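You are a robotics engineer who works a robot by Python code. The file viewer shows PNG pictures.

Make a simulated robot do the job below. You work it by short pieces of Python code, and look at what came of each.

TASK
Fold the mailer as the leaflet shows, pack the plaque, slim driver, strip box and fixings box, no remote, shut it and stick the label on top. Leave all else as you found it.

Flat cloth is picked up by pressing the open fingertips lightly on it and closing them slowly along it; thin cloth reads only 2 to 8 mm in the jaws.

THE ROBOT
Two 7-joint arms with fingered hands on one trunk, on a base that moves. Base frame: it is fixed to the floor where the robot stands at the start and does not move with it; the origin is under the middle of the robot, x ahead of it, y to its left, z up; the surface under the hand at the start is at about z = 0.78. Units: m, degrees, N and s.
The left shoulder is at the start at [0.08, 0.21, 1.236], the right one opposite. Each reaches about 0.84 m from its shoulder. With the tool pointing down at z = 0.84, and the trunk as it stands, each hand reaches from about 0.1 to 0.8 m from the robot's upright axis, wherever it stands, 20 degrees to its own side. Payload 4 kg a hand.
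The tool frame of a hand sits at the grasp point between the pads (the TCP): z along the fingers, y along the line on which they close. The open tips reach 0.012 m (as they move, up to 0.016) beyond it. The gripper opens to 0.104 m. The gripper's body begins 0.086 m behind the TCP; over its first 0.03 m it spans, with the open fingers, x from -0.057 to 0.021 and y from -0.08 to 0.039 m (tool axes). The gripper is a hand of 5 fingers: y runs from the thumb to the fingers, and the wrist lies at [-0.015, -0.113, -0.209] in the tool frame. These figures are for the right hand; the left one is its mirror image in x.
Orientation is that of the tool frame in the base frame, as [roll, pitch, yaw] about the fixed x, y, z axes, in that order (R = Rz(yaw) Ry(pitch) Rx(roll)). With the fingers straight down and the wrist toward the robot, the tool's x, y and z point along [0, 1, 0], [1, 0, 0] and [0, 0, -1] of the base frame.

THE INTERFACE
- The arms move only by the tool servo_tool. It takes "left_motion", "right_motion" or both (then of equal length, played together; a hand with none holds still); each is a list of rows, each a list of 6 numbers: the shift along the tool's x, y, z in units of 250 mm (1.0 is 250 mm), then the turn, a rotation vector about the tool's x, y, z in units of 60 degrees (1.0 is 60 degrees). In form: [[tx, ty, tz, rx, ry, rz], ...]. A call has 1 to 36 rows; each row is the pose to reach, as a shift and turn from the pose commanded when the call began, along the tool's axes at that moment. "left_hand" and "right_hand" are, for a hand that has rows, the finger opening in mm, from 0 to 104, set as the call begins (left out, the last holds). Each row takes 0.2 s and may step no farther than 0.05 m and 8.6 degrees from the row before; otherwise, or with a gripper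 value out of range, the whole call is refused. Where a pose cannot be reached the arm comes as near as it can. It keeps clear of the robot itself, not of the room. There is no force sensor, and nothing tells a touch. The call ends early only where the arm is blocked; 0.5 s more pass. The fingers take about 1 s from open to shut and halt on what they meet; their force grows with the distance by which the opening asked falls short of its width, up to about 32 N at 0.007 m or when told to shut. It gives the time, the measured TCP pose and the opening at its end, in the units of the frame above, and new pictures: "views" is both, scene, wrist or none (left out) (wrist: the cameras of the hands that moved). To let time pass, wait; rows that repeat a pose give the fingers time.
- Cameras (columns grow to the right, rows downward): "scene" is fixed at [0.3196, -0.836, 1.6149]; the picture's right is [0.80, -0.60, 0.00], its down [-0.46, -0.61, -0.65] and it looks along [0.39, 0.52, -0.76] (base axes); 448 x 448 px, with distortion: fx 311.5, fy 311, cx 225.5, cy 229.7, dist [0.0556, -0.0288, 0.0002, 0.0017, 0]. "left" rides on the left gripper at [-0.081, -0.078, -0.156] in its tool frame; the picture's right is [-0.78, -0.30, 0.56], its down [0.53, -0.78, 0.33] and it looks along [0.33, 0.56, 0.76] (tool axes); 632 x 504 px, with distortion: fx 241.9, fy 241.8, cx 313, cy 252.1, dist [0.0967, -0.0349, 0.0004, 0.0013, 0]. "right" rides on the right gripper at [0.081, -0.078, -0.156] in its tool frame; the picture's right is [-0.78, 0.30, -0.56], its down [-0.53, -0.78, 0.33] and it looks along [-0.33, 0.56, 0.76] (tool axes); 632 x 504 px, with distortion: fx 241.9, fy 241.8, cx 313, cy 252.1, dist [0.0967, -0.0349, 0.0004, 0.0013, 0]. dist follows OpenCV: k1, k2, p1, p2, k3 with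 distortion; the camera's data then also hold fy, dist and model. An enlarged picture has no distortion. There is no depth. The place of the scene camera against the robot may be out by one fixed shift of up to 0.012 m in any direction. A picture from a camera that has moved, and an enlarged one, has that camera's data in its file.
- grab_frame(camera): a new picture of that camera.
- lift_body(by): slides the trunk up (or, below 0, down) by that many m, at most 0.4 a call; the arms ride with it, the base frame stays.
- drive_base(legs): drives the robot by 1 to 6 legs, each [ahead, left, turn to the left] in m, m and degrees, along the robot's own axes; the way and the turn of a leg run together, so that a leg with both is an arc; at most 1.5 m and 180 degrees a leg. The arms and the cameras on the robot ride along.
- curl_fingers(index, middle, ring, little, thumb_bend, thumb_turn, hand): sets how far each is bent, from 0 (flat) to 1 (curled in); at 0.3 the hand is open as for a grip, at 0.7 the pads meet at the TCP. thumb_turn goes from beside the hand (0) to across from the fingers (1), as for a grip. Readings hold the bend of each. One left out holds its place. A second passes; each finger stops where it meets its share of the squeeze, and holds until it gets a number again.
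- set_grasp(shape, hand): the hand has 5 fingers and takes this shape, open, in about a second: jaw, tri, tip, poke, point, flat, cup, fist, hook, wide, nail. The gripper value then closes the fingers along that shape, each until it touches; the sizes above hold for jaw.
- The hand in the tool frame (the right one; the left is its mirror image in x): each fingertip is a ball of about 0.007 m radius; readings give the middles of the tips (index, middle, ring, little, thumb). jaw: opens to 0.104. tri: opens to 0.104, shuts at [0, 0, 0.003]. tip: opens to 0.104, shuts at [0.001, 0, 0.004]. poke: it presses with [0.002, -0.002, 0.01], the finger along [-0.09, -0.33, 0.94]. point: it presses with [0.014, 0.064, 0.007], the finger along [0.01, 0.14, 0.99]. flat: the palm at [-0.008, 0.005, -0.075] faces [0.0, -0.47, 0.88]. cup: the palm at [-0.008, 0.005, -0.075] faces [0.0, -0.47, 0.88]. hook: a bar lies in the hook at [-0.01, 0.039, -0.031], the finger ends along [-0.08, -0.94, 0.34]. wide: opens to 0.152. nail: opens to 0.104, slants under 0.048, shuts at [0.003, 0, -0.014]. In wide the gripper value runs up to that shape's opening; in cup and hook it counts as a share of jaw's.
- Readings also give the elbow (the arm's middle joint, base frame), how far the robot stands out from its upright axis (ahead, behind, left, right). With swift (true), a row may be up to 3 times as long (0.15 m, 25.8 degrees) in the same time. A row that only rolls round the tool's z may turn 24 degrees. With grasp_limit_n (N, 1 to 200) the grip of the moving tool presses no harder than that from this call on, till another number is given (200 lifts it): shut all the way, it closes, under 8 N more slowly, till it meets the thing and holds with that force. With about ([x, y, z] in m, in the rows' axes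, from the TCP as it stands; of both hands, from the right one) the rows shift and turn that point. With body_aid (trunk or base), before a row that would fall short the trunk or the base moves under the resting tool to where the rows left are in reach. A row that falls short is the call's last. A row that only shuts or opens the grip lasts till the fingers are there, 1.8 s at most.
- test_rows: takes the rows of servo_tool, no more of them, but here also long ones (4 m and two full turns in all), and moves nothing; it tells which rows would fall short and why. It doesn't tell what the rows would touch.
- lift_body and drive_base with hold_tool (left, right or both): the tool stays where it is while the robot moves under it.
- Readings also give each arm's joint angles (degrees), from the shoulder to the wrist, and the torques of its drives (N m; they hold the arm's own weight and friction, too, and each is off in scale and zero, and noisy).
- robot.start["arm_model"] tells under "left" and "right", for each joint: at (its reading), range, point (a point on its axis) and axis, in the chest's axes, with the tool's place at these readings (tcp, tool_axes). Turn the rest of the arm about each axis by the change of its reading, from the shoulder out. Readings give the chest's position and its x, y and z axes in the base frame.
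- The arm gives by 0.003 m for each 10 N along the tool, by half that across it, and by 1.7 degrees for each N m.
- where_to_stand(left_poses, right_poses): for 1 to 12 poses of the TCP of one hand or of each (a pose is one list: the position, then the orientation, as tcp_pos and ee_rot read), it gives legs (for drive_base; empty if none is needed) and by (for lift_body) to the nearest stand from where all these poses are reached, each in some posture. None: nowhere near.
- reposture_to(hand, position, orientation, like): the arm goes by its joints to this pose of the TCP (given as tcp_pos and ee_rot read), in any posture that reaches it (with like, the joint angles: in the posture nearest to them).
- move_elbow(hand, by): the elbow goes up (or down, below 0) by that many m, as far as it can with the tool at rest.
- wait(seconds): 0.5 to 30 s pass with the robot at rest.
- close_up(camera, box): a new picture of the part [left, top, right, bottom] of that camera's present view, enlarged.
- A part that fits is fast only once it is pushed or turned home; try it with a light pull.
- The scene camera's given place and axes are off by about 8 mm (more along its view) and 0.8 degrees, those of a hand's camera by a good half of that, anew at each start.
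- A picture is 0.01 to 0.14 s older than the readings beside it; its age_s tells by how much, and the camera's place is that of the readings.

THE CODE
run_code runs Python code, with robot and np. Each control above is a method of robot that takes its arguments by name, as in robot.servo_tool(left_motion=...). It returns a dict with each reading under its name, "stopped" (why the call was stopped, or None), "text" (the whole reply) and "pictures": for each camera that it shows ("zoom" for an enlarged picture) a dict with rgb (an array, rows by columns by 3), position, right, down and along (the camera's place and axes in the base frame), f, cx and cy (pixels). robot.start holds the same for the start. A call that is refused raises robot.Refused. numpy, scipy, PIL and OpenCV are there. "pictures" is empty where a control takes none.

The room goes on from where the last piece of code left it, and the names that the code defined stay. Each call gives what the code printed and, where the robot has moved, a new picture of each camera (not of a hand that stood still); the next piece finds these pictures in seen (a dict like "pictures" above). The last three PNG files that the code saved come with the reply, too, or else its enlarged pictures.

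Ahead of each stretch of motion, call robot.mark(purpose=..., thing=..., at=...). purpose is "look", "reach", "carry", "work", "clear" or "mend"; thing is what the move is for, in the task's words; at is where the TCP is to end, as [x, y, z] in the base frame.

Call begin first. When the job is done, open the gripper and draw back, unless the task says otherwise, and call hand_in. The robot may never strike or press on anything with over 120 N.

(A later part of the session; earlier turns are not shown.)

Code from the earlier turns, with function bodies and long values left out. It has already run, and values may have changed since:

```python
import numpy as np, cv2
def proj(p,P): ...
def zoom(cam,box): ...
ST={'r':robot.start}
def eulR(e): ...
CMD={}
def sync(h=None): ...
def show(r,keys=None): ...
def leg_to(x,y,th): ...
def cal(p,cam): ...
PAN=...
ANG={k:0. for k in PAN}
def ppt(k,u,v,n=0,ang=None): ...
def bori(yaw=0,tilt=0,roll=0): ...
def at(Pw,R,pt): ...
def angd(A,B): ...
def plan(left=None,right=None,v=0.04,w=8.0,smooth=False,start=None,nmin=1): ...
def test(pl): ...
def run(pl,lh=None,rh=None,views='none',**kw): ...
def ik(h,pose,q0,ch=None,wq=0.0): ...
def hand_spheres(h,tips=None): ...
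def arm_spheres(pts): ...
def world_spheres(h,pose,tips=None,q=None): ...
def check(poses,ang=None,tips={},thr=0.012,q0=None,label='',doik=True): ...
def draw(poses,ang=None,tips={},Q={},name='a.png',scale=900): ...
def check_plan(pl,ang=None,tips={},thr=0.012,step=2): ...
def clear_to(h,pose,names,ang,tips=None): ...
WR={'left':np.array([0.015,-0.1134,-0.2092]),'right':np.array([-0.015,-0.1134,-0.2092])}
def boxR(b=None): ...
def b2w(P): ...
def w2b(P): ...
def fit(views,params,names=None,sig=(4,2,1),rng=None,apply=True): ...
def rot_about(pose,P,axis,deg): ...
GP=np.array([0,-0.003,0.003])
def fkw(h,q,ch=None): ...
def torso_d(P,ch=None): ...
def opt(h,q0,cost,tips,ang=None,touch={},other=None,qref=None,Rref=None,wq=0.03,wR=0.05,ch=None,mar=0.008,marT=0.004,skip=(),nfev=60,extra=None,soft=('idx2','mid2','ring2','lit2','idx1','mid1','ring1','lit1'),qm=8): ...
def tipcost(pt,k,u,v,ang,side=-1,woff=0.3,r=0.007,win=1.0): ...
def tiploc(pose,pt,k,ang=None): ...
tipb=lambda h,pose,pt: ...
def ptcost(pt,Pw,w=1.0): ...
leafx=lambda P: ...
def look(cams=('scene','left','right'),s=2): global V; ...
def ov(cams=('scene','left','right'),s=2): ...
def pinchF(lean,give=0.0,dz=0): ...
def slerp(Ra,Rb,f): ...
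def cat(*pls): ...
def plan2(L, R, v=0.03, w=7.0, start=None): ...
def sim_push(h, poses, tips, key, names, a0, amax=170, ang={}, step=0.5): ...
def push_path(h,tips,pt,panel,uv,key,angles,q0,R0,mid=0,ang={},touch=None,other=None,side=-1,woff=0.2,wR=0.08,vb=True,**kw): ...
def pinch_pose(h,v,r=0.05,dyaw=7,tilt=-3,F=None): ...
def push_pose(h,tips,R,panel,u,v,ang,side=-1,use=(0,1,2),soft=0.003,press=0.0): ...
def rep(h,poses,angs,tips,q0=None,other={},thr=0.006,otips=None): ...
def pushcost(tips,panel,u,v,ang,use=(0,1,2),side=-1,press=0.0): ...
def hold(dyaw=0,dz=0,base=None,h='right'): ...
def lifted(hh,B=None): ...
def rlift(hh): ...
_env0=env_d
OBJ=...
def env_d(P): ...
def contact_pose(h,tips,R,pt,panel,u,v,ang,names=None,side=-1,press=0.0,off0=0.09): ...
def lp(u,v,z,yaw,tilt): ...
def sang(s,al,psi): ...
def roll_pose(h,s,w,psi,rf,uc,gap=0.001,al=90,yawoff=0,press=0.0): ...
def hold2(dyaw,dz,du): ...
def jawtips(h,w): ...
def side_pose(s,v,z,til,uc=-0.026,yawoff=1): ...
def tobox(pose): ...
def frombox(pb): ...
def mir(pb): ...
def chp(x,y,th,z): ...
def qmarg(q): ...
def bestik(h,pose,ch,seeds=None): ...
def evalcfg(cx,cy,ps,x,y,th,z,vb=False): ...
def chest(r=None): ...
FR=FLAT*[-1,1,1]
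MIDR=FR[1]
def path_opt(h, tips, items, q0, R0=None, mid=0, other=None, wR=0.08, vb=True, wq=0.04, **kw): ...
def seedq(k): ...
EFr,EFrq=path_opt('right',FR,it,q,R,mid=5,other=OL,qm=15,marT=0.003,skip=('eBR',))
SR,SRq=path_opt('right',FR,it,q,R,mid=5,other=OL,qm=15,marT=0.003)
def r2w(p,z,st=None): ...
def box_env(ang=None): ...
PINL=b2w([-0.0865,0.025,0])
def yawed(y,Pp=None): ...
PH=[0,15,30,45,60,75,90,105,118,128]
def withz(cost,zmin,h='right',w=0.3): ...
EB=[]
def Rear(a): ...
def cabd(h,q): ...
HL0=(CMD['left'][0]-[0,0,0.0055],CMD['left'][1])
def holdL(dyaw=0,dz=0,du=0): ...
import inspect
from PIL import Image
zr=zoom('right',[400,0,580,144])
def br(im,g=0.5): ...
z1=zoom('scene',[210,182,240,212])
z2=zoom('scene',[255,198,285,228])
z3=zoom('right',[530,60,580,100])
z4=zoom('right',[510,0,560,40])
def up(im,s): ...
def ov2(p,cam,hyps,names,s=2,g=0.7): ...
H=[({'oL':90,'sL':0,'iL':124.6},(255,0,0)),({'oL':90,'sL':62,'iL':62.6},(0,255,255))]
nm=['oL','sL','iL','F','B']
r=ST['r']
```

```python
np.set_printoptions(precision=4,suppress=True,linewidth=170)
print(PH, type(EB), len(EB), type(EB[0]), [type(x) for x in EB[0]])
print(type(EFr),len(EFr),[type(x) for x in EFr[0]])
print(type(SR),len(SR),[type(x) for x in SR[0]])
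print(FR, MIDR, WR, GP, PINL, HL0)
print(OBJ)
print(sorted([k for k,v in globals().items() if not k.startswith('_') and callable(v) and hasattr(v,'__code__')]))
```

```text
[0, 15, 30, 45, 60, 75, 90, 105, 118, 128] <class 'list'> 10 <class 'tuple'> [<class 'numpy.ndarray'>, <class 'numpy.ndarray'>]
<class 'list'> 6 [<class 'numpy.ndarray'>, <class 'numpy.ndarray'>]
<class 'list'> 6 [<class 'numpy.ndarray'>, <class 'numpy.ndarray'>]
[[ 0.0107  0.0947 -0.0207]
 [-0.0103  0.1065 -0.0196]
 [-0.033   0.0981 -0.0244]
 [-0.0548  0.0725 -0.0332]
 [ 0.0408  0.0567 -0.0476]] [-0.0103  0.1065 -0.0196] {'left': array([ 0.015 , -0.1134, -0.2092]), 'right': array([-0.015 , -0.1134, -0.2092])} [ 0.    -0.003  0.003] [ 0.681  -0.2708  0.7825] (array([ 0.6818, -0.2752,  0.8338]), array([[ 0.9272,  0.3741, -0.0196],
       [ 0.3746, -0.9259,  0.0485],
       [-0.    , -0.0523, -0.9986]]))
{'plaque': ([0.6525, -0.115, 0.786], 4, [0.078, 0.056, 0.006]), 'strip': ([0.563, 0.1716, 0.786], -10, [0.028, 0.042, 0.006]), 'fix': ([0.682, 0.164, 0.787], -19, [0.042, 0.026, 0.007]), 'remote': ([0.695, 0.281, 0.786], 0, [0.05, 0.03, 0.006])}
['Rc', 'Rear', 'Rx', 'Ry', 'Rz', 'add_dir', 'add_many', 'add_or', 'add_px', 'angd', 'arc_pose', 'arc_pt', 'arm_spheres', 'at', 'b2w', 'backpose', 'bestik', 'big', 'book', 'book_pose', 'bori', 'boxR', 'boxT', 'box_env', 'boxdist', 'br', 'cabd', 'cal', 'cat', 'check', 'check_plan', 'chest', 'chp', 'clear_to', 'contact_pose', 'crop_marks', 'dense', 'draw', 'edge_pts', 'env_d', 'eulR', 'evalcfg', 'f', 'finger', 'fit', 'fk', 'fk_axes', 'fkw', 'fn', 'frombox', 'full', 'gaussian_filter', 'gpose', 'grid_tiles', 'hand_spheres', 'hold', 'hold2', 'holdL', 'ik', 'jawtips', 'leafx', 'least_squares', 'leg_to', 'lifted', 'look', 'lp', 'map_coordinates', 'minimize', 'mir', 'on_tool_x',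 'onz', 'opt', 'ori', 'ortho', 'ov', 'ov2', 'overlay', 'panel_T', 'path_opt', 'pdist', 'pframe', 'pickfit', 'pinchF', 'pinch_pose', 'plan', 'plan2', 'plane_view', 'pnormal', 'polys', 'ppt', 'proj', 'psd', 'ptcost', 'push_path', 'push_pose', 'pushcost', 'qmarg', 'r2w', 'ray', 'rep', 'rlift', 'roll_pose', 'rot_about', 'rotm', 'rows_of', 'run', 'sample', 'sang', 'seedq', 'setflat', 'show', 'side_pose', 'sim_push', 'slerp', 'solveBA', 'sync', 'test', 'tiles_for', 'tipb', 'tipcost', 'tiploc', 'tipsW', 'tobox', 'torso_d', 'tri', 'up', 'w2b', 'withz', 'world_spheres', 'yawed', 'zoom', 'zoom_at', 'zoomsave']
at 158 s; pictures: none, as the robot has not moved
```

```python
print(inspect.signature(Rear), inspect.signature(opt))
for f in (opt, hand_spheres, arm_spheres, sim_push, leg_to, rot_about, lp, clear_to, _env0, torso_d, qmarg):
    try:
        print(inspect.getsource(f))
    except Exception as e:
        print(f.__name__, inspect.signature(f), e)
def desc(pose,h='right'):
    R=boxR().T@pose[1];y=R[:,1];z=R[:,2]
    return 'tcp %s z %s y %s wr %s'%(w2b(pose[0]).round(3),z.round(2),y.round(2),w2b(pose[0]+pose[1]@WR[h]).round(2))
for a,p in zip(PH,EB): print(a,desc(p),tiploc(p,MIDR,'eBR',{'eBR':a}), round(angd(p[1],Rear(a)),1))
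r=ST['r'];pm=(np.array(r['right_tcp_pos']),eulR(r['right_ee_rot']))
print([tiploc(pm,np.array(t),'eBR') for t in r['right_fingertips']])
for p in EFr: print('EF',p[0],desc(p))
for p in SR: print('SR',p[0],desc(p))
```

```text
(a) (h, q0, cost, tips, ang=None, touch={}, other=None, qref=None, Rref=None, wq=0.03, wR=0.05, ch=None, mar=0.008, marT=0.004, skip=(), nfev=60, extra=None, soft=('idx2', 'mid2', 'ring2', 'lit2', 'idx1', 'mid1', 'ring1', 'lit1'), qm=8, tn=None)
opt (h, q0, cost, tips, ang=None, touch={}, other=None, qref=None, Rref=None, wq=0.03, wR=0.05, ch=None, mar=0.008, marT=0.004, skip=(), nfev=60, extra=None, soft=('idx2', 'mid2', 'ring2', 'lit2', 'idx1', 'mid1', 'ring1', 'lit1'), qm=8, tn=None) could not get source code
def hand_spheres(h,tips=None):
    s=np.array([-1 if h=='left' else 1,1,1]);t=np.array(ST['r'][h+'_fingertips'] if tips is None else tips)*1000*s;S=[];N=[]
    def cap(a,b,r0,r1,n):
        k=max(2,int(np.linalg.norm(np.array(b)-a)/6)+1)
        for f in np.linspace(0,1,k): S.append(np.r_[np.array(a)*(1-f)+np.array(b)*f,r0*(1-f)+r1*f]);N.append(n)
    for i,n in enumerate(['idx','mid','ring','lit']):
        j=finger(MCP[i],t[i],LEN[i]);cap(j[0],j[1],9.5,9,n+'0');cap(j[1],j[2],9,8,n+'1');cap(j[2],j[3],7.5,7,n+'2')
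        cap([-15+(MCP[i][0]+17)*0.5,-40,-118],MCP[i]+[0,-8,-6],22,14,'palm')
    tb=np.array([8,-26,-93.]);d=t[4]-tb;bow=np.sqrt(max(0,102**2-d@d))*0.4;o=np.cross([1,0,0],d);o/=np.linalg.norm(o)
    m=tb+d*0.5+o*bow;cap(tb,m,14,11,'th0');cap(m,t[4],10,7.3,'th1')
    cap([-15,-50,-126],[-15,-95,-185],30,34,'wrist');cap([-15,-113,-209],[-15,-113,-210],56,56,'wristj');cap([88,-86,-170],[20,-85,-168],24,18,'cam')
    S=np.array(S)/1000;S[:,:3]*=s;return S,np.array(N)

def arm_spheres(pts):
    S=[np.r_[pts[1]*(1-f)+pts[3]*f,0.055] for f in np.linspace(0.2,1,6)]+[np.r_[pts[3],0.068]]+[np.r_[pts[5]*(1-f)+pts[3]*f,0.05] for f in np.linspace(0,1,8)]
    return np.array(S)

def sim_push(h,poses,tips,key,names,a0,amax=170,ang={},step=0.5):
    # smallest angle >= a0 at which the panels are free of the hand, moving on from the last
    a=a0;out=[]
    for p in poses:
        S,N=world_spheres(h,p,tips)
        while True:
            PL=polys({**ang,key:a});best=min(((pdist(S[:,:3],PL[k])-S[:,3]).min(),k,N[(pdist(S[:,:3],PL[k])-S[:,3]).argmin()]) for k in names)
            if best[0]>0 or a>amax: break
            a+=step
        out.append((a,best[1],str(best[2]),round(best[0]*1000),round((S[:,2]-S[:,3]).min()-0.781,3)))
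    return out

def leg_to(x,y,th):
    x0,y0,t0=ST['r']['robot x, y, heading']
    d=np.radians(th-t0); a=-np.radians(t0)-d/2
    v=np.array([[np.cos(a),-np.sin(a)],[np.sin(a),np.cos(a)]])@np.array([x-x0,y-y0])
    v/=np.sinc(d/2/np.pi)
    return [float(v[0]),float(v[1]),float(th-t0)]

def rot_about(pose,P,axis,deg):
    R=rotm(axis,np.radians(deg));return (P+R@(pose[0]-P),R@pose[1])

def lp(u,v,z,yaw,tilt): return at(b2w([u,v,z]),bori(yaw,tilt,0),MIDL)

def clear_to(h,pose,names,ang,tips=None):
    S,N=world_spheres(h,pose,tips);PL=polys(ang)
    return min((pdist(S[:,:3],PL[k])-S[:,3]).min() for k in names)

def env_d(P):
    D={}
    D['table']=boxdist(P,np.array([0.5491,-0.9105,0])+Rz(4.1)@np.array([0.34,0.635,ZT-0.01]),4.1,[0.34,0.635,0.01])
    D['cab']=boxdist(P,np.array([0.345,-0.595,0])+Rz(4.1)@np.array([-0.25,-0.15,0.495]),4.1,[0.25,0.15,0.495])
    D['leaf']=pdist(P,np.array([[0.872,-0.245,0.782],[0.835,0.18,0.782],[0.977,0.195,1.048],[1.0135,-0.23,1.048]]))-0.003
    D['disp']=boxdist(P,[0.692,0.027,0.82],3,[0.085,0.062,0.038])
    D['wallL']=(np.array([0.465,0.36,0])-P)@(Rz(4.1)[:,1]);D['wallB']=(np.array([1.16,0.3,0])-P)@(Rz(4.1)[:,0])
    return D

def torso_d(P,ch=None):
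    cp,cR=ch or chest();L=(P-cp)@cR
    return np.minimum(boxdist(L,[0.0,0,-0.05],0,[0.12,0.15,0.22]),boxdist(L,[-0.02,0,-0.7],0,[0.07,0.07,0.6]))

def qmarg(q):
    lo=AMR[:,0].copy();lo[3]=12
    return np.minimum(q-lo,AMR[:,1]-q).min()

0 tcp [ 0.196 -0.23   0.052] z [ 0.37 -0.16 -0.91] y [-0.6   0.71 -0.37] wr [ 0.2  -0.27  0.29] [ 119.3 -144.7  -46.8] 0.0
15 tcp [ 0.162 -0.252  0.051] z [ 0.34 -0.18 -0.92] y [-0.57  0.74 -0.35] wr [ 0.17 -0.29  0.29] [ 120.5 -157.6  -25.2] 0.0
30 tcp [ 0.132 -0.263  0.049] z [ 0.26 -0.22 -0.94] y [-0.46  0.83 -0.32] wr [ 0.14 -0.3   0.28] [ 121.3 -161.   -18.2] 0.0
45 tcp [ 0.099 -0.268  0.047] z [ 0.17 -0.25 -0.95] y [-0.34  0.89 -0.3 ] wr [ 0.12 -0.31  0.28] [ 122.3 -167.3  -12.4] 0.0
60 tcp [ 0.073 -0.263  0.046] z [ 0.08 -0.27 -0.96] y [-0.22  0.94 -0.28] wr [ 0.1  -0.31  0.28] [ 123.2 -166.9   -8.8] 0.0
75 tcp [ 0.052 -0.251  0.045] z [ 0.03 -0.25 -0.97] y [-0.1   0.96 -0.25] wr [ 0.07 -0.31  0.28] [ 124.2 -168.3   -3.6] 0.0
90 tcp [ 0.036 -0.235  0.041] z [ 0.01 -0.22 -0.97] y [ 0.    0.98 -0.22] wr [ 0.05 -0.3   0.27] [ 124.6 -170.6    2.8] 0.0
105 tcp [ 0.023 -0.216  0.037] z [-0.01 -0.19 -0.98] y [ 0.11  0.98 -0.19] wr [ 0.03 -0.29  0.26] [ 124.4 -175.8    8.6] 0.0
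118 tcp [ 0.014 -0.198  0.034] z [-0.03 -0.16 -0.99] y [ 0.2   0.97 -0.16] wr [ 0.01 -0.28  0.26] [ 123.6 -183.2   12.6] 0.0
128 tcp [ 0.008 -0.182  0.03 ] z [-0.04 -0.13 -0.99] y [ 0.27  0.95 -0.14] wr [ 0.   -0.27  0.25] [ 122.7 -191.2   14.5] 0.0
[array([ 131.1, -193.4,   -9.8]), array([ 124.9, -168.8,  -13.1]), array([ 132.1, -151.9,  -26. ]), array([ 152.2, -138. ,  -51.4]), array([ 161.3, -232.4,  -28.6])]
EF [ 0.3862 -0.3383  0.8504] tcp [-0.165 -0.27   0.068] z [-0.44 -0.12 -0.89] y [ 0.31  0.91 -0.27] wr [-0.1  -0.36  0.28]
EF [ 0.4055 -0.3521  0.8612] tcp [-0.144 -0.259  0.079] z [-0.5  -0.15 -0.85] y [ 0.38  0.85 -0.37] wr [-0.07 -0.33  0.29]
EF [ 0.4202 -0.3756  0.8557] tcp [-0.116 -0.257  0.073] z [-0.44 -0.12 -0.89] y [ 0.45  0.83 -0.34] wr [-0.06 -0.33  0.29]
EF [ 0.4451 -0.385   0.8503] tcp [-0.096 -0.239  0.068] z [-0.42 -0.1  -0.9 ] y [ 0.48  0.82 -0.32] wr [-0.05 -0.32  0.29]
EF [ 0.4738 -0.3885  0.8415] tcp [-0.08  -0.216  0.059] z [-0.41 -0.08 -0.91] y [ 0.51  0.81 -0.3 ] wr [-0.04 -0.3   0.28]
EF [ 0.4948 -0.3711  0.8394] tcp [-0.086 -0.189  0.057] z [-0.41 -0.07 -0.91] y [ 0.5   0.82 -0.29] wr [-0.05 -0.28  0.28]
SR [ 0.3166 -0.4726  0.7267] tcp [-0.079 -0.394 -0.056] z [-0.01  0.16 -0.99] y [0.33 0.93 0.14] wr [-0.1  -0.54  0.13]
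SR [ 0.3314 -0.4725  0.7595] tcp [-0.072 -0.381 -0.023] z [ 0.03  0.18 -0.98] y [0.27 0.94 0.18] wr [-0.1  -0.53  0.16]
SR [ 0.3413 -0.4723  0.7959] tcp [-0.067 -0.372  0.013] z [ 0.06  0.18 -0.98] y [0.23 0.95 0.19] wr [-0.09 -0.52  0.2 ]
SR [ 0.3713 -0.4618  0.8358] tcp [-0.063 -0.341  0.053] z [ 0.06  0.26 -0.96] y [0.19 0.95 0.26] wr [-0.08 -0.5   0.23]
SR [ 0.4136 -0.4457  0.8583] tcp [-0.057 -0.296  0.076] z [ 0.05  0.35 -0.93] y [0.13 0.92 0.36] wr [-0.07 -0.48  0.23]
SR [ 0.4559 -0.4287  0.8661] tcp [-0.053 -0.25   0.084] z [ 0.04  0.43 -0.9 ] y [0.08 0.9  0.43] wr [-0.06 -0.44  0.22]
at 158 s; pictures: none, as the robot has not moved
```

```python
FRm=np.array(ST['r']['right_fingertips'])
qR=np.array(ST['r']['right_joint angles']);qL=np.array(ST['r']['left_joint angles'])
AS=[60,75,90,105,118,129]
def Rb_ear(a):
    hd=np.interp(a,[45,60,90,129],[111,101,85,68]);tl=np.interp(a,[45,90,129],[-17,-13,-8]);ro=np.interp(a,[45,90,129],[-4,0,0])
    return bori(hd,tl,ro)
print(desc((CMD['right'][0],Rb_ear(45))),angd(Rb_ear(45),CMD['right'][1]))
EB2=[push_pose('right',FRm,Rb_ear(a),'eBR',126,-186,{'eBR':a},press=0.002) for a in AS]
for a,p in zip(AS,EB2): print(a,desc(p),[tiploc(p,t,'eBR',{'eBR':a}).tolist() for t in FRm[:3]])
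Q=rep('right',EB2,[{'eBR':a} for a in AS],FRm,other={'left':CMD['left']})
```

```text
tcp [ 0.099 -0.268  0.047] z [ 0.17 -0.25 -0.95] y [-0.32  0.9  -0.29] wr [ 0.11 -0.31  0.28] 1.3844758923678784
60 tcp [ 0.065 -0.264  0.042] z [ 0.1  -0.26 -0.96] y [-0.17  0.95 -0.27] wr [ 0.08 -0.32  0.27] [[128.4, -195.2, -6.5], [121.8, -170.6, -8.2], [128.4, -152.8, -20.2]]
75 tcp [ 0.037 -0.256  0.041] z [ 0.04 -0.25 -0.97] y [-0.04  0.97 -0.25] wr [ 0.05 -0.31  0.27] [[130.3, -202.0, -8.0], [123.3, -177.5, -6.5], [129.3, -158.3, -16.5]]
90 tcp [ 0.013 -0.242  0.04 ] z [-0.02 -0.22 -0.97] y [ 0.08  0.97 -0.22] wr [ 0.02 -0.31  0.27] [[131.9, -207.3, -11.2], [124.5, -183.3, -6.5], [129.9, -162.9, -14.2]]
105 tcp [-0.003 -0.224  0.037] z [-0.04 -0.19 -0.98] y [ 0.2   0.96 -0.19] wr [-0.   -0.3   0.26] [[132.0, -211.4, -14.9], [124.8, -188.3, -6.5], [130.0, -167.0, -11.3]]
118 tcp [-0.014 -0.206  0.033] z [-0.05 -0.16 -0.99] y [ 0.29  0.94 -0.16] wr [-0.02 -0.28  0.26] [[131.3, -214.5, -18.0], [124.3, -192.7, -6.5], [129.3, -170.9, -8.7]]
129 tcp [-0.019 -0.189  0.03 ] z [-0.05 -0.13 -0.99] y [ 0.37  0.92 -0.14] wr [-0.04 -0.27  0.25] [[130.3, -217.3, -20.5], [123.5, -196.9, -6.6], [128.4, -175.1, -6.5]]
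[60] r q[-7, -2, 15, 83, 17, -67, -60] el[0.17, -0.49, 1.08]; r.idx2-eBR -1; l q[29, 42, -85, 51, 71, -36, -41] el[0.44, 0.0, 1.16]; l.ring2-F -2; LR idx0-idx2 192
[75] r q[-10, -5, 12, 85, 16, -63, -46] el[0.15, -0.5, 1.09]; r.mid2-eBR -1; l q[29, 42, -85, 51, 71, -36, -41] el[0.44, 0.0, 1.16]; l.ring2-F -2; LR idx0-idx2 176
[90] r q[-12, -7, 8, 86, 13, -58, -31] el[0.14, -0.5, 1.09]; r.mid2-eBR -1; l q[29, 42, -85, 51, 71, -36, -41] el[0.44, 0.0, 1.16]; l.ring2-F -2; LR idx0-idx2 158
[105] r q[-14, -7, 4, 85, 8, -53, -18] el[0.14, -0.5, 1.09]; r.mid2-eBR -0; l q[29, 42, -85, 51, 71, -36, -41] el[0.44, 0.0, 1.16]; l.ring2-F -2; LR idx0-idx2 140
[118] r q[-15, -7, 0, 84, 2, -50, -5] el[0.15, -0.51, 1.09]; r.mid2-eBR -0; l q[29, 42, -85, 51, 71, -36, -41] el[0.44, 0.0, 1.16]; l.ring2-F -2; LR idx0-idx2 126
[129] r q[-16, -5, -3, 81, -4, -47, 7] el[0.15, -0.51, 1.09]; r.ring2-eBR -0; l q[29, 42, -85, 51, 71, -36, -41] el[0.44, 0.0, 1.16]; l.ring2-F -2; LR cam-cam 104
at 158 s; pictures: none, as the robot has not moved
```

```python
robot.mark(purpose='work',thing='mailer: right back ear',at=EB2[-1][0].round(3).tolist())
pl=plan2([holdL(y,0.003) for y in (3,0,-3,-5)],EB2[:4],v=0.02,w=6)
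r=run(pl,views='none')
ANG['eBR']=100;look()
fit([(V[c],c) for c in V],['x','y','yaw','eBR','B','lid'],rng={'yaw':8,'eBR':20})
pm=(np.array(r['right_tcp_pos']),eulR(r['right_ee_rot']))
print([tiploc(pm,np.array(t),'eBR') for t in r['right_fingertips'][:3]])
ov()
```

```text
t 160.4 stopped None
left tcp [0.6827, -0.2734, 0.8377] rot [-177.3, -0.4, 16.9] w 0.0 elbow [0.4463, 0.0003, 1.1641] q [27.7, 43.3, -82.7, 48.7, 79.1, -41.2, -56.6]
right tcp [0.5004, -0.4608, 0.8206] rot [-169.4, 0.0, 106.4] w 0.0959 elbow [0.137, -0.5005, 1.0924] q [-12.2, -8.4, 2.6, 86.0, 8.8, -52.3, -18.7]
base [0.1499, -0.2828, -8.2] chest [0.1513, -0.2804, 1.3844]
 err left [1.2 1.9 6.9] 0.51 tau [-0.62, 7.7, 1.26, 1.54, 0.15, 0.11, -0.03]
 err right [-1.6 -0.4  1.1] 0.53 tau [0.18, 3.09, -0.15, 5.24, 0.27, 1.2, -0.01]
["left joints allow a turn about the tool's z of: [40.0, -150.0]", "right joints allow a turn about the tool's z of: [170.0, -160.0]"]
fit [ 0.7004 -0.3598  0.7825] {'yaw': -62.19, 'roll': 0.0, 'pitch': 0.0} {'eBR': 109.8, 'B': 90.7, 'lid': 1.0} 1435.3
[array([ 132.7, -209.8,  -22.7]), array([ 125.4, -188.9,  -10.3]), array([ 132. , -166.9,  -14.5])]
at 160 s; pictures: scene, right, left, s.png, l.png, r.png
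```

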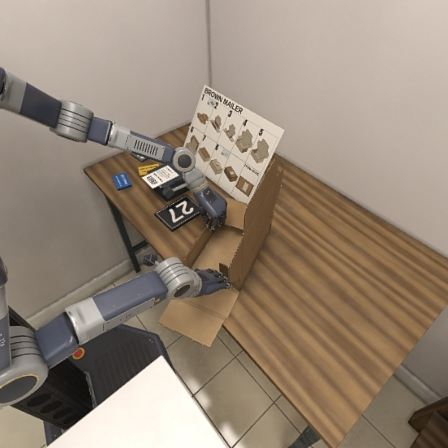

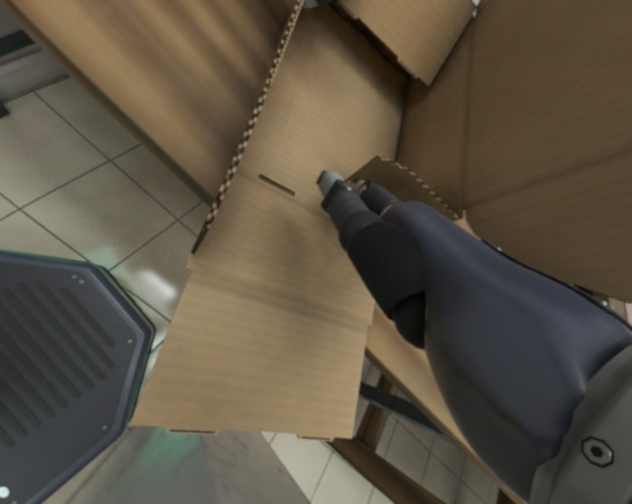

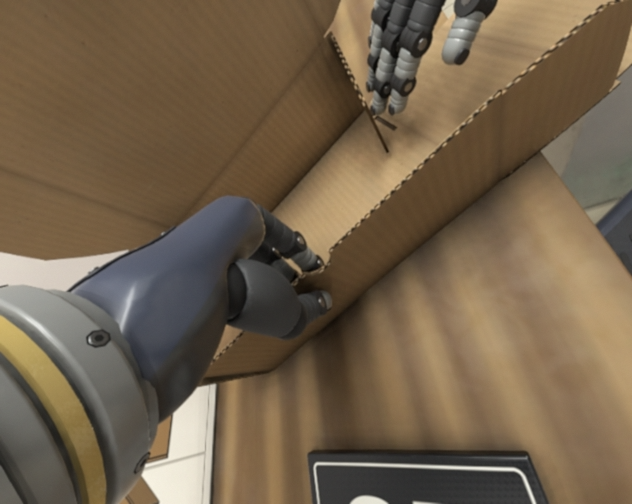

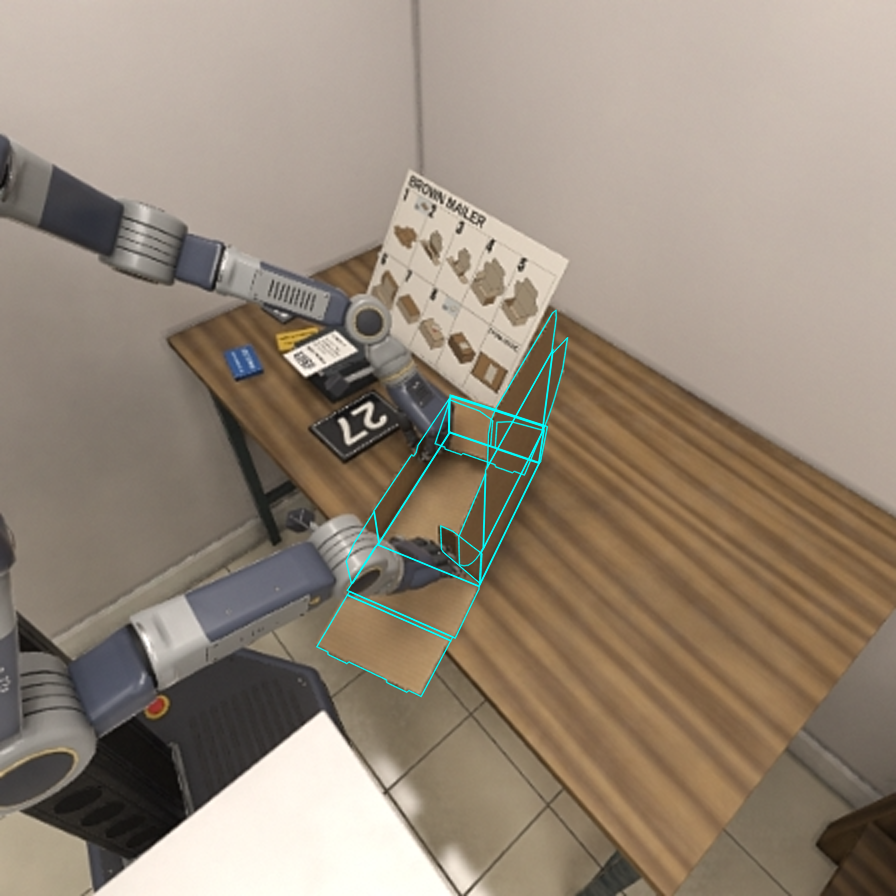

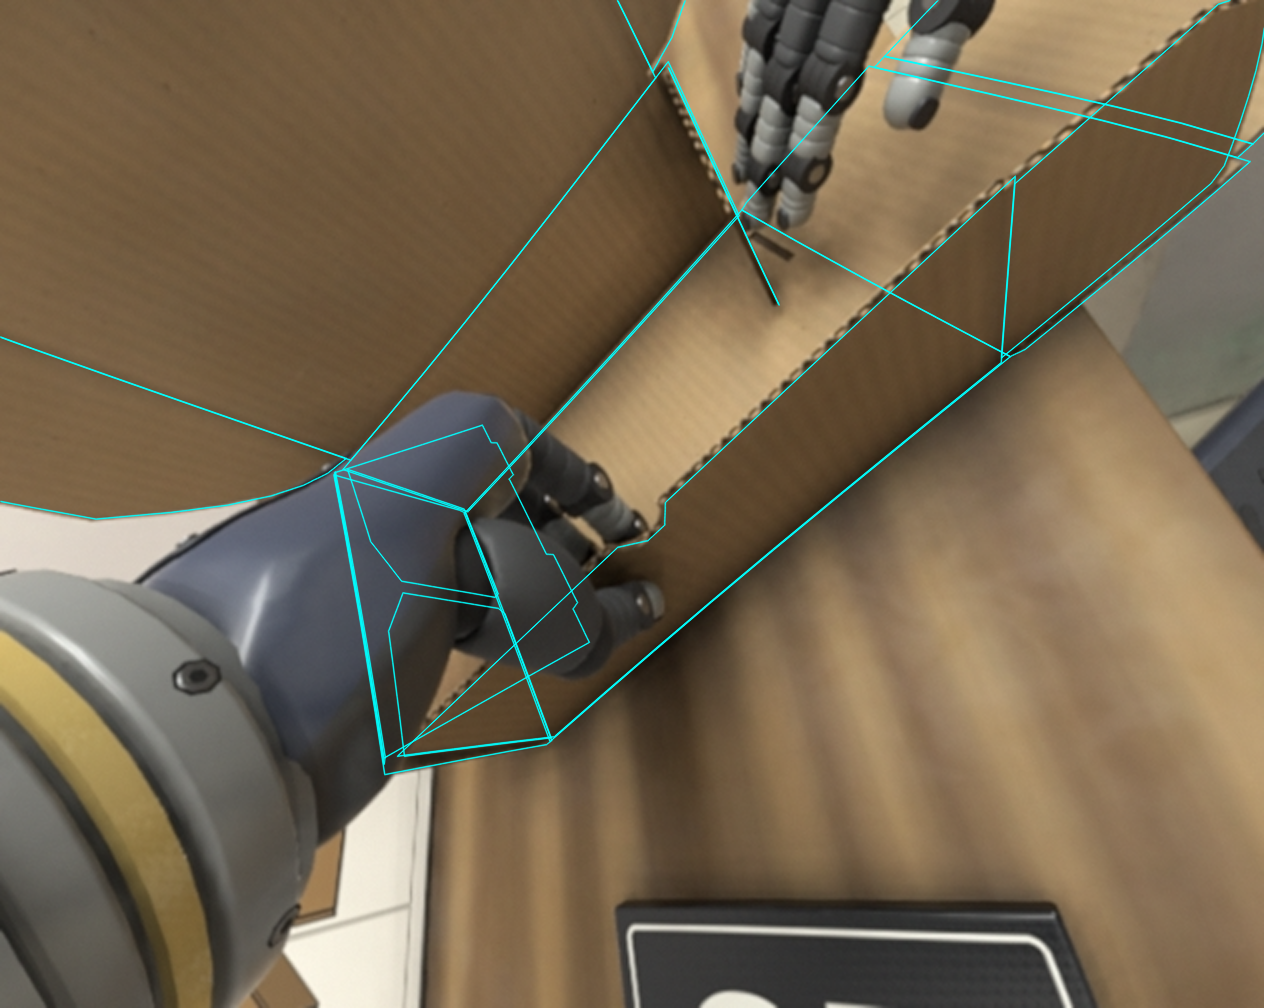

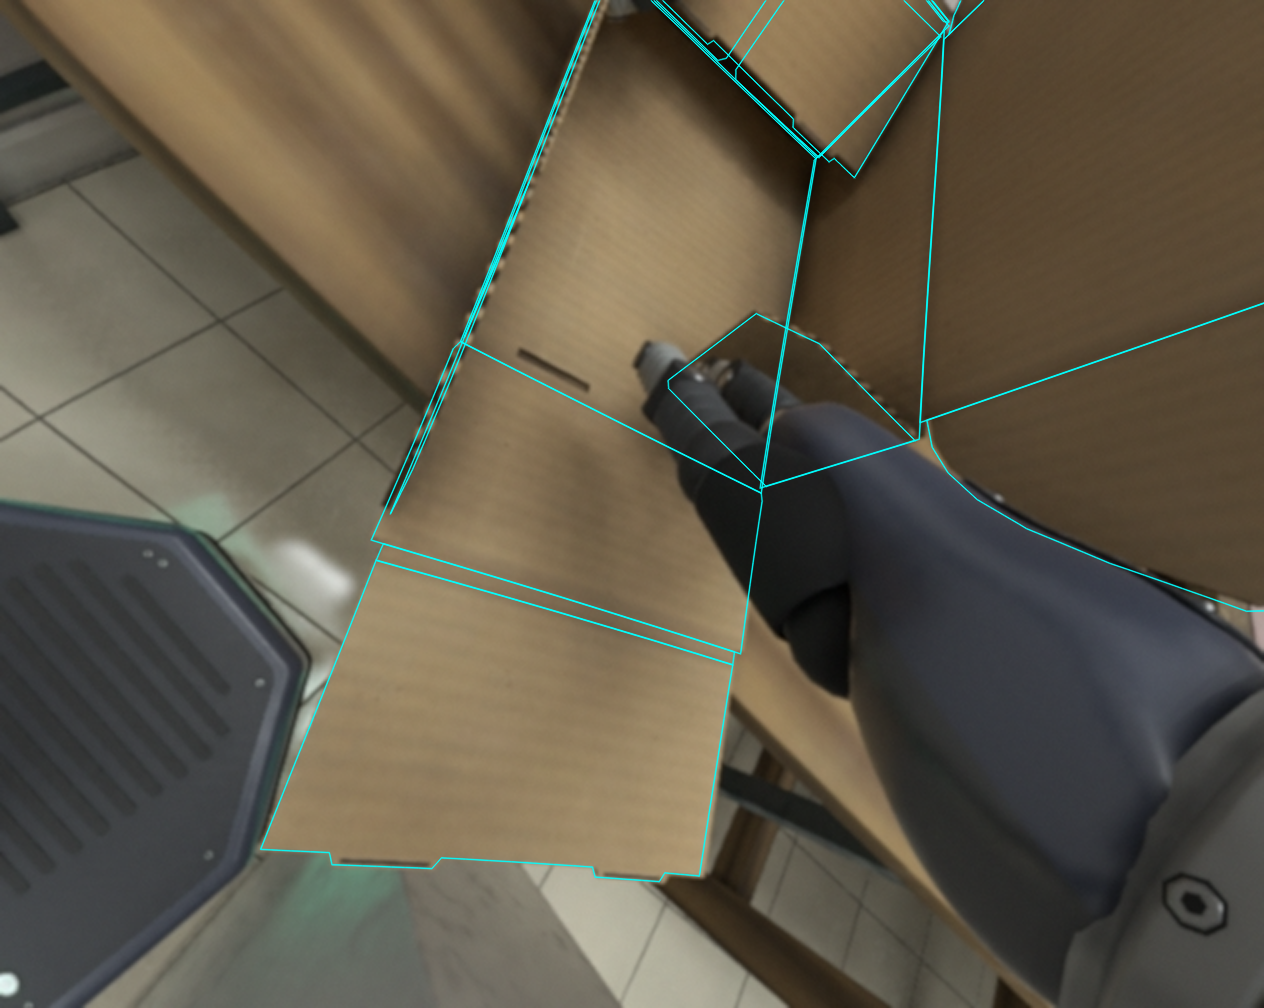

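```python
EB3=[push_pose('right',FRm,Rb_ear(a),'eBR',126,-186,{'eBR':a},press=0.002) for a in (116,125.5)]
AF=[-8,10,30,55,80,105,118,128]
ang0={'eBR':92}
items=[({**ang0,'eFR':a},withz(pushcost(FRm,'eFR',-136,-187,{'eFR':a}),1.065),{'eFR':-1}) for a in AF]
EF2,qs=path_opt('right',FRm,items,np.array([-20,0,0,100,-10,-40,30.]),EFr[2][1],mid=3,other=None)
for a,p,q in zip(AF,EF2,qs): print(a,desc(p),cabd('right',q),[tiploc(p,t,'eFR',{'eFR':a}).tolist() for t in FRm[:4]])
```

```text
[92, -8] 43.1 wr [-0.08 -0.35  0.28] dR 0  r q[-51, -23, 16, 98, 33, -48, 34] el[0.09, -0.59, 1.12]; r.ring1-eFR -1
[92, 10] 2.7 wr [-0.07 -0.35  0.28] dR 19  r q[-51, -24, 17, 98, 24, -50, 23] el[0.09, -0.59, 1.12]; r.ring1-eFR 0
[92, 30] 0.1 wr [-0.07 -0.34  0.28] dR 5  r q[-46, -22, 15, 98, 21, -52, 25] el[0.09, -0.58, 1.11]; r.ring2-eFR 1
[92, 55] 1.7 wr [-0.05 -0.34  0.28] dR 4  r q[-41, -20, 15, 97, 17, -54, 23] el[0.09, -0.56, 1.11]; r.mid2-eFR 2
[92, 80] 0.2 wr [-0.04 -0.31  0.28] dR 4  r q[-40, -13, 19, 92, 15, -60, 21] el[0.12, -0.54, 1.1]; r.idx2-eFR 2
[92, 105] 0.1 wr [-0.02 -0.28  0.28] dR 2  r q[-42, -7, 23, 88, 15, -64, 18] el[0.15, -0.52, 1.09]; r.idx2-eFR 2
[92, 118] 0.7 wr [-0.01 -0.27  0.28] dR 5  r q[-55, -4, 38, 85, 20, -66, 16] el[0.16, -0.52, 1.09]; r.idx2-eFR 2; r.ring2-eBR 4
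[92, 128] 1.0 wr [-0.02 -0.26  0.28] dR 9  r q[-72, -4, 53, 84, 22, -65, 27] el[0.17, -0.52, 1.09]; r.idx2-eFR 2
-8 tcp [-0.186 -0.246  0.092] z [-0.72  0.01 -0.7 ] y [ 0.42  0.8  -0.42] wr [-0.08 -0.35  0.28] 0.061 [[-163.7, -166.6, -43.8], [-142.8, -172.2, -30.2], [-136.6, -188.6, -16.1], [-141.5, -219.2, 0.7]]
10 tcp [-0.155 -0.265  0.072] z [-0.51 -0.11 -0.85] y [ 0.33  0.89 -0.31] wr [-0.07 -0.35  0.28] 0.062 [[-156.1, -163.0, -41.2], [-139.1, -169.8, -23.4], [-136.1, -187.3, -9.8], [-144.1, -219.4, 2.6]]
30 tcp [-0.139 -0.257  0.072] z [-0.51 -0.09 -0.86] y [ 0.4   0.86 -0.33] wr [-0.07 -0.34  0.28] 0.061 [[-154.7, -154.6, -27.0], [-138.0, -168.6, -13.7], [-135.6, -190.4, -8.5], [-144.6, -224.4, -10.5]]
55 tcp [-0.11  -0.253  0.066] z [-0.46 -0.09 -0.88] y [ 0.45  0.83 -0.32] wr [-0.05 -0.34  0.28] 0.062 [[-149.9, -167.0, -14.2], [-134.4, -186.5, -8.5], [-133.2, -208.3, -13.9], [-143.5, -237.0, -31.6]]
80 tcp [-0.084 -0.236  0.06 ] z [-0.44 -0.14 -0.89] y [ 0.48  0.8  -0.36] wr [-0.04 -0.31  0.28] 0.06 [[-138.8, -183.1, -8.5], [-124.3, -203.7, -12.9], [-124.7, -220.9, -27.3], [-137.5, -238.5, -55.1]]
105 tcp [-0.077 -0.212  0.06 ] z [-0.46 -0.16 -0.88] y [ 0.47  0.8  -0.38] wr [-0.02 -0.28  0.28] 0.063 [[-136.2, -186.8, -8.5], [-121.5, -203.3, -21.3], [-121.8, -212.9, -41.6], [-134.8, -217.6, -74.0]]
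118 tcp [-0.08  -0.199  0.064] z [-0.53 -0.15 -0.83] y [ 0.44  0.79 -0.42] wr [-0.01 -0.27  0.28] 0.063 [[-136.4, -186.9, -8.7], [-120.1, -198.7, -24.4], [-119.1, -203.1, -46.4], [-130.9, -200.8, -79.6]]
128 tcp [-0.095 -0.183  0.069] z [-0.61 -0.08 -0.79] y [ 0.51  0.72 -0.47] wr [-0.02 -0.26  0.28] 0.06 [[-136.5, -186.9, -8.6], [-118.9, -192.3, -26.4], [-117.1, -189.7, -48.6], [-128.3, -178.1, -80.0]]
at 160 s; pictures: none, as the robot has not moved
```

```python
Rs=EF2[1][1]
st0=push_pose('right',FRm,Rs,'eFR',-136,-187,{'eFR':0},press=-0.014)
print(desc(st0),[tiploc(st0,t,'eFR',{'eFR':0}).tolist() for t in FRm])
w1=push_pose('right',FRm,Rb_ear(100),'eBR',132,-186,{'eBR':92},press=-0.008)
w2=at(b2w([-0.02,-0.185,0.10]),slerp(w1[1],Rs,0.45),MIDR)
w3=at(b2w([-0.085,-0.19,0.115]),slerp(w1[1],Rs,0.85),MIDR)
w4=(st0[0]+boxR()@[-0.012,-0.006,0.04],Rs)
plA=plan(right=EB3,v=0.015,w=6)
plB=plan(right=[w1,w2,w3,w4,st0],v=0.035,w=8,start={'right':EB3[-1]})
print(len(plA['right']),len(plB['right']))
Q=rep('right',plB['right'],[{'eBR':92,'eFR':0}]*len(plB['right']),FRm,other={'left':CMD['left']},thr=0.012)
test(cat(plA,plB,{'right':EF2[1:]}))
```

```text
tcp [-0.178 -0.264  0.072] z [-0.51 -0.11 -0.85] y [ 0.33  0.89 -0.31] wr [-0.1  -0.35  0.28] [[-156.1, -168.5, -57.7], [-139.0, -172.1, -39.0], [-136.0, -187.1, -22.5], [-144.0, -216.5, -4.8], [-197.9, -190.0, -81.6]]
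3 10
[92, 0] r q[-12, -9, 2, 86, 7, -52, -14] el[0.13, -0.5, 1.09]; r.mid2-eBR -7; l q[25, 43, -81, 46, 81, -41, -59] el[0.45, -0.01, 1.16]; l.th1-F -1; l.lit2-iL 8; LR idx0-idx2 138
[92, 0] r q[-11, -11, 6, 90, 12, -57, -25] el[0.12, -0.5, 1.09]; l q[25, 43, -81, 46, 81, -41, -59] el[0.45, -0.01, 1.16]; l.th1-F -1; l.lit2-iL 8; LR idx0-idx2 159
[92, 0] r q[-11, -15, 5, 97, 14, -61, -21] el[0.1, -0.5, 1.1]; l q[25, 43, -81, 46, 81, -41, -59] el[0.45, -0.01, 1.16]; l.th1-F -1; l.lit2-iL 8; LR idx0-idx2 162
[92, 0] r q[-10, -18, 4, 103, 16, -65, -16] el[0.09, -0.5, 1.11]; l q[25, 43, -81, 46, 81, -41, -59] el[0.45, -0.01, 1.16]; l.th1-F -1; l.lit2-iL 8; LR palm-idx2 168
[92, 0] r q[-10, -21, 2, 108, 18, -67, -11] el[0.07, -0.5, 1.11]; l q[25, 43, -81, 46, 81, -41, -59] el[0.45, -0.01, 1.16]; l.th1-F -1; l.lit2-iL 8; LR cam-th1 170
[92, 0] r q[-9, -24, -2, 111, 18, -68, -4] el[0.06, -0.5, 1.12]; l q[25, 43, -81, 46, 81, -41, -59] el[0.45, -0.01, 1.16]; l.th1-F -1; l.lit2-iL 8; LR cam-th1 155
[92, 0] r q[-9, -26, -6, 113, 18, -67, 2] el[0.05, -0.5, 1.12]; l q[25, 43, -81, 46, 81, -41, -59] el[0.45, -0.01, 1.16]; l.th1-F -1; l.lit2-iL 8; LR cam-th1 144
[92, 0] r q[-9, -27, -11, 110, 16, -63, 8] el[0.05, -0.51, 1.12]; l q[25, 43, -81, 46, 81, -41, -59] el[0.45, -0.01, 1.16]; l.th1-F -1; l.lit2-iL 8; LR cam-th1 135
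[92, 0] r q[-9, -26, -15, 106, 15, -58, 12] el[0.05, -0.51, 1.12]; l q[25, 43, -81, 46, 81, -41, -59] el[0.45, -0.01, 1.16]; l.th1-F -1; l.lit2-iL 8; LR cam-th1 134
[92, 0] r q[-9, -24, -13, 98, 18, -54, 8] el[0.06, -0.51, 1.12]; r.lit2-eFR -1; l q[25, 43, -81, 46, 81, -41, -59] el[0.45, -0.01, 1.16]; l.th1-F -1; l.lit2-iL 8; LR cam-th1 149
every row is in reach
right fingertips at the last pose, as now bent (base frame): [[0.589, -0.374, 0.831], [0.59, -0.392, 0.814], [0.576, -0.412, 0.813], [0.554, -0.436, 0.824], [0.572, -0.357, 0.879]]
at 160 s; pictures: scene
```

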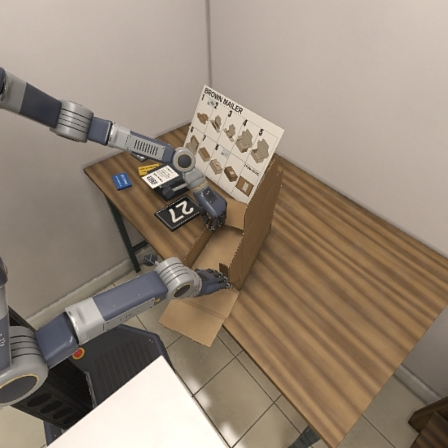

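```python
st0=push_pose('right',FRm,Rs,'eFR',-136,-196,{'eFR':0},press=-0.012)
w4=(st0[0]+boxR()@[-0.012,-0.004,0.04],Rs)
r=run(plA)
look();ANG['eBR']=128
fit([(V[c],c) for c in V],['x','y','yaw','eBR'],rng={'yaw':4,'eBR':12})
ov(['left'])
```

```text
t 161.4 stopped None
left tcp [0.6831, -0.2734, 0.8377] rot [-177.3, -0.5, 17.0] w 0.0 elbow [0.4463, 0.0003, 1.1641] q [27.7, 43.3, -82.7, 48.8, 79.0, -41.1, -56.5]
right tcp [0.5196, -0.4355, 0.8146] rot [-172.0, 0.1, 97.3] w 0.0959 elbow [0.1468, -0.5067, 1.0882] q [-13.8, -6.5, -3.2, 82.9, -1.4, -47.4, 2.1]
base [0.15, -0.2828, -8.2] chest [0.1516, -0.2803, 1.3844]
 err right [-0.9 -0.9  1. ] 0.46 tau [0.06, 3.82, -0.17, 5.32, 0.16, 1.29, -0.06]
["right joints allow a turn about the tool's z of: [160.0, -160.0]"]
fit [ 0.6996 -0.3604  0.7825] {'yaw': -62.47, 'roll': 0.0, 'pitch': 0.0} {'eBR': 127.9} 1427.1
at 161 s; pictures: scene, right, l.png
```

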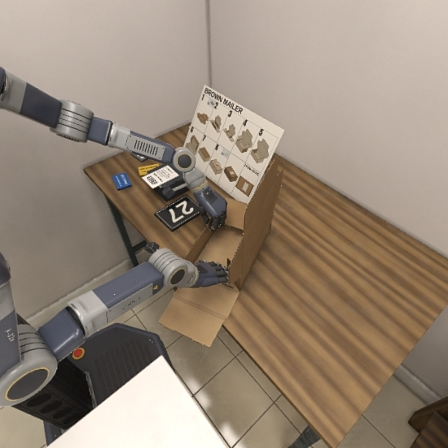

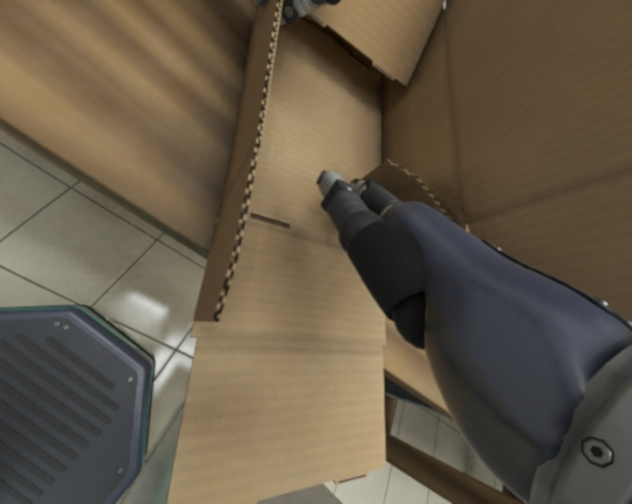

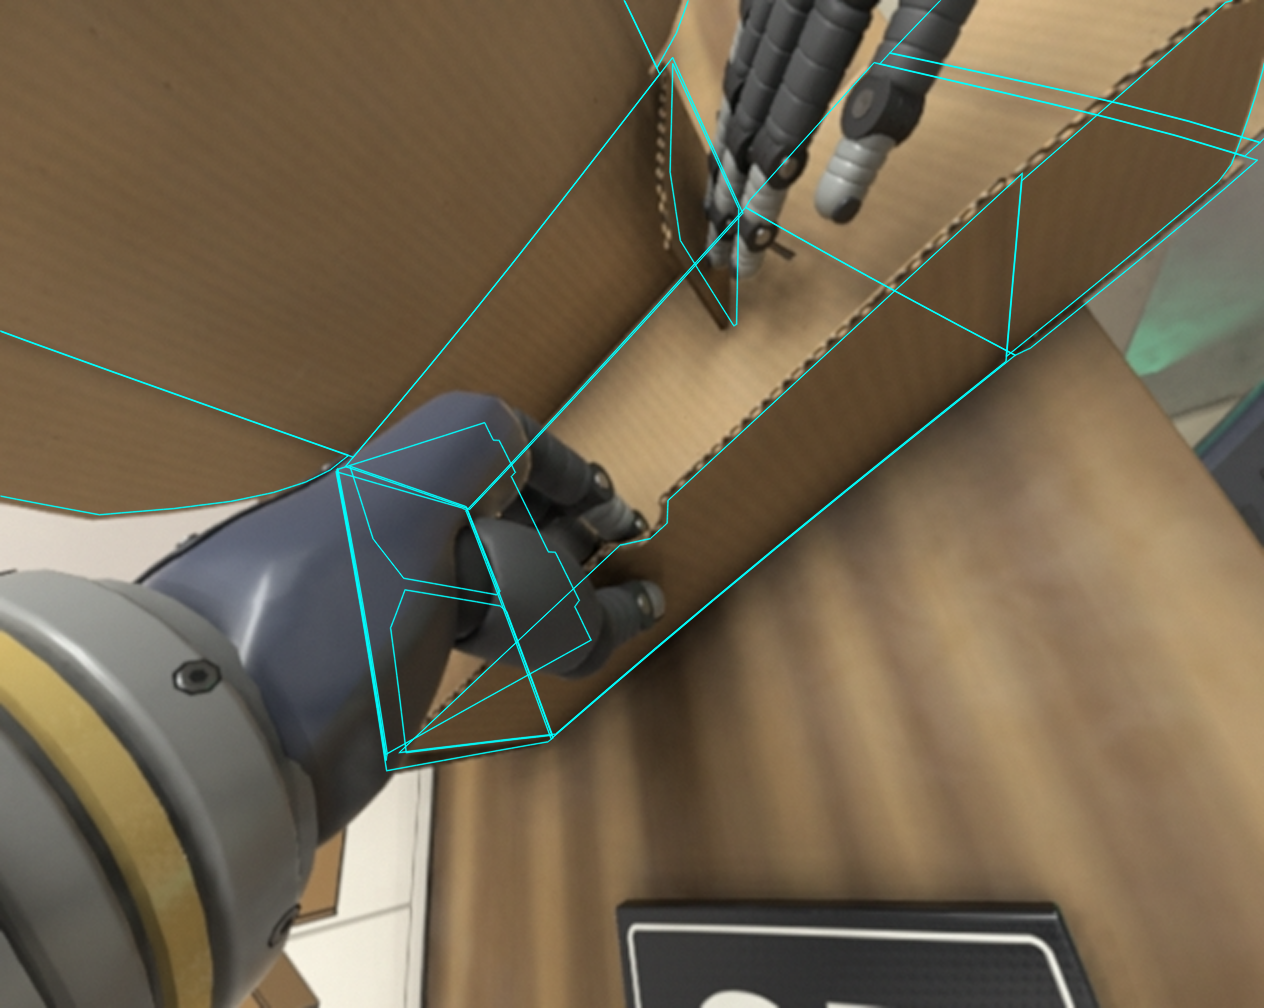

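```python
robot.mark(purpose='reach',thing='mailer: right front ear',at=st0[0].round(3).tolist())
plB=plan(right=[w1,w2,w3,w4,st0],v=0.035,w=8)
r=run(plB)
look();ANG['eBR']=92
fit([(V[c],c) for c in V],['x','y','yaw','eBR','B','lid','F'],rng={'yaw':4,'eBR':10})
pm=(np.array(r['right_tcp_pos']),eulR(r['right_ee_rot']))
print([tiploc(pm,np.array(t),'eFR') for t in r['right_fingertips'][:4]])
ov(['left','right'])
```

```text
t 163.9 stopped None
left tcp [0.6833, -0.2746, 0.8375] rot [-177.2, -0.6, 17.2] w 0.0 elbow [0.4414, 0.0033, 1.1664] q [27.6, 43.4, -82.6, 48.7, 79.0, -41.0, -56.5]
right tcp [0.3755, -0.3319, 0.8547] rot [-159.8, -24.9, 89.1] w 0.0959 elbow [0.0484, -0.501, 1.1242] q [-7.9, -26.1, -12.0, 99.8, 18.6, -53.5, 5.8]
base [0.15, -0.2828, -8.2] chest [0.1518, -0.2805, 1.3845]
 err right [-1.6 -0.6  0.4] 0.15 tau [-0.23, -0.69, -1.08, 5.25, 0.38, 0.81, -0.13]
["right joints allow a turn about the tool's z of: [140.0, -190.0]"]
fit [ 0.7016 -0.3609  0.7825] {'yaw': -62.48, 'roll': 0.0, 'pitch': 0.0} {'eBR': 83.3, 'B': 90.9, 'lid': 1.0, 'F': 91.5} 1598.1
[array([-153.7, -181.5,  -58.6]), array([-135. , -186.1,  -41.8]), array([-135.8, -198.6,  -22.6]), array([-144.2, -227.9,   -4.9])]
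at 164 s; pictures: scene, right, l.png, r.png
```

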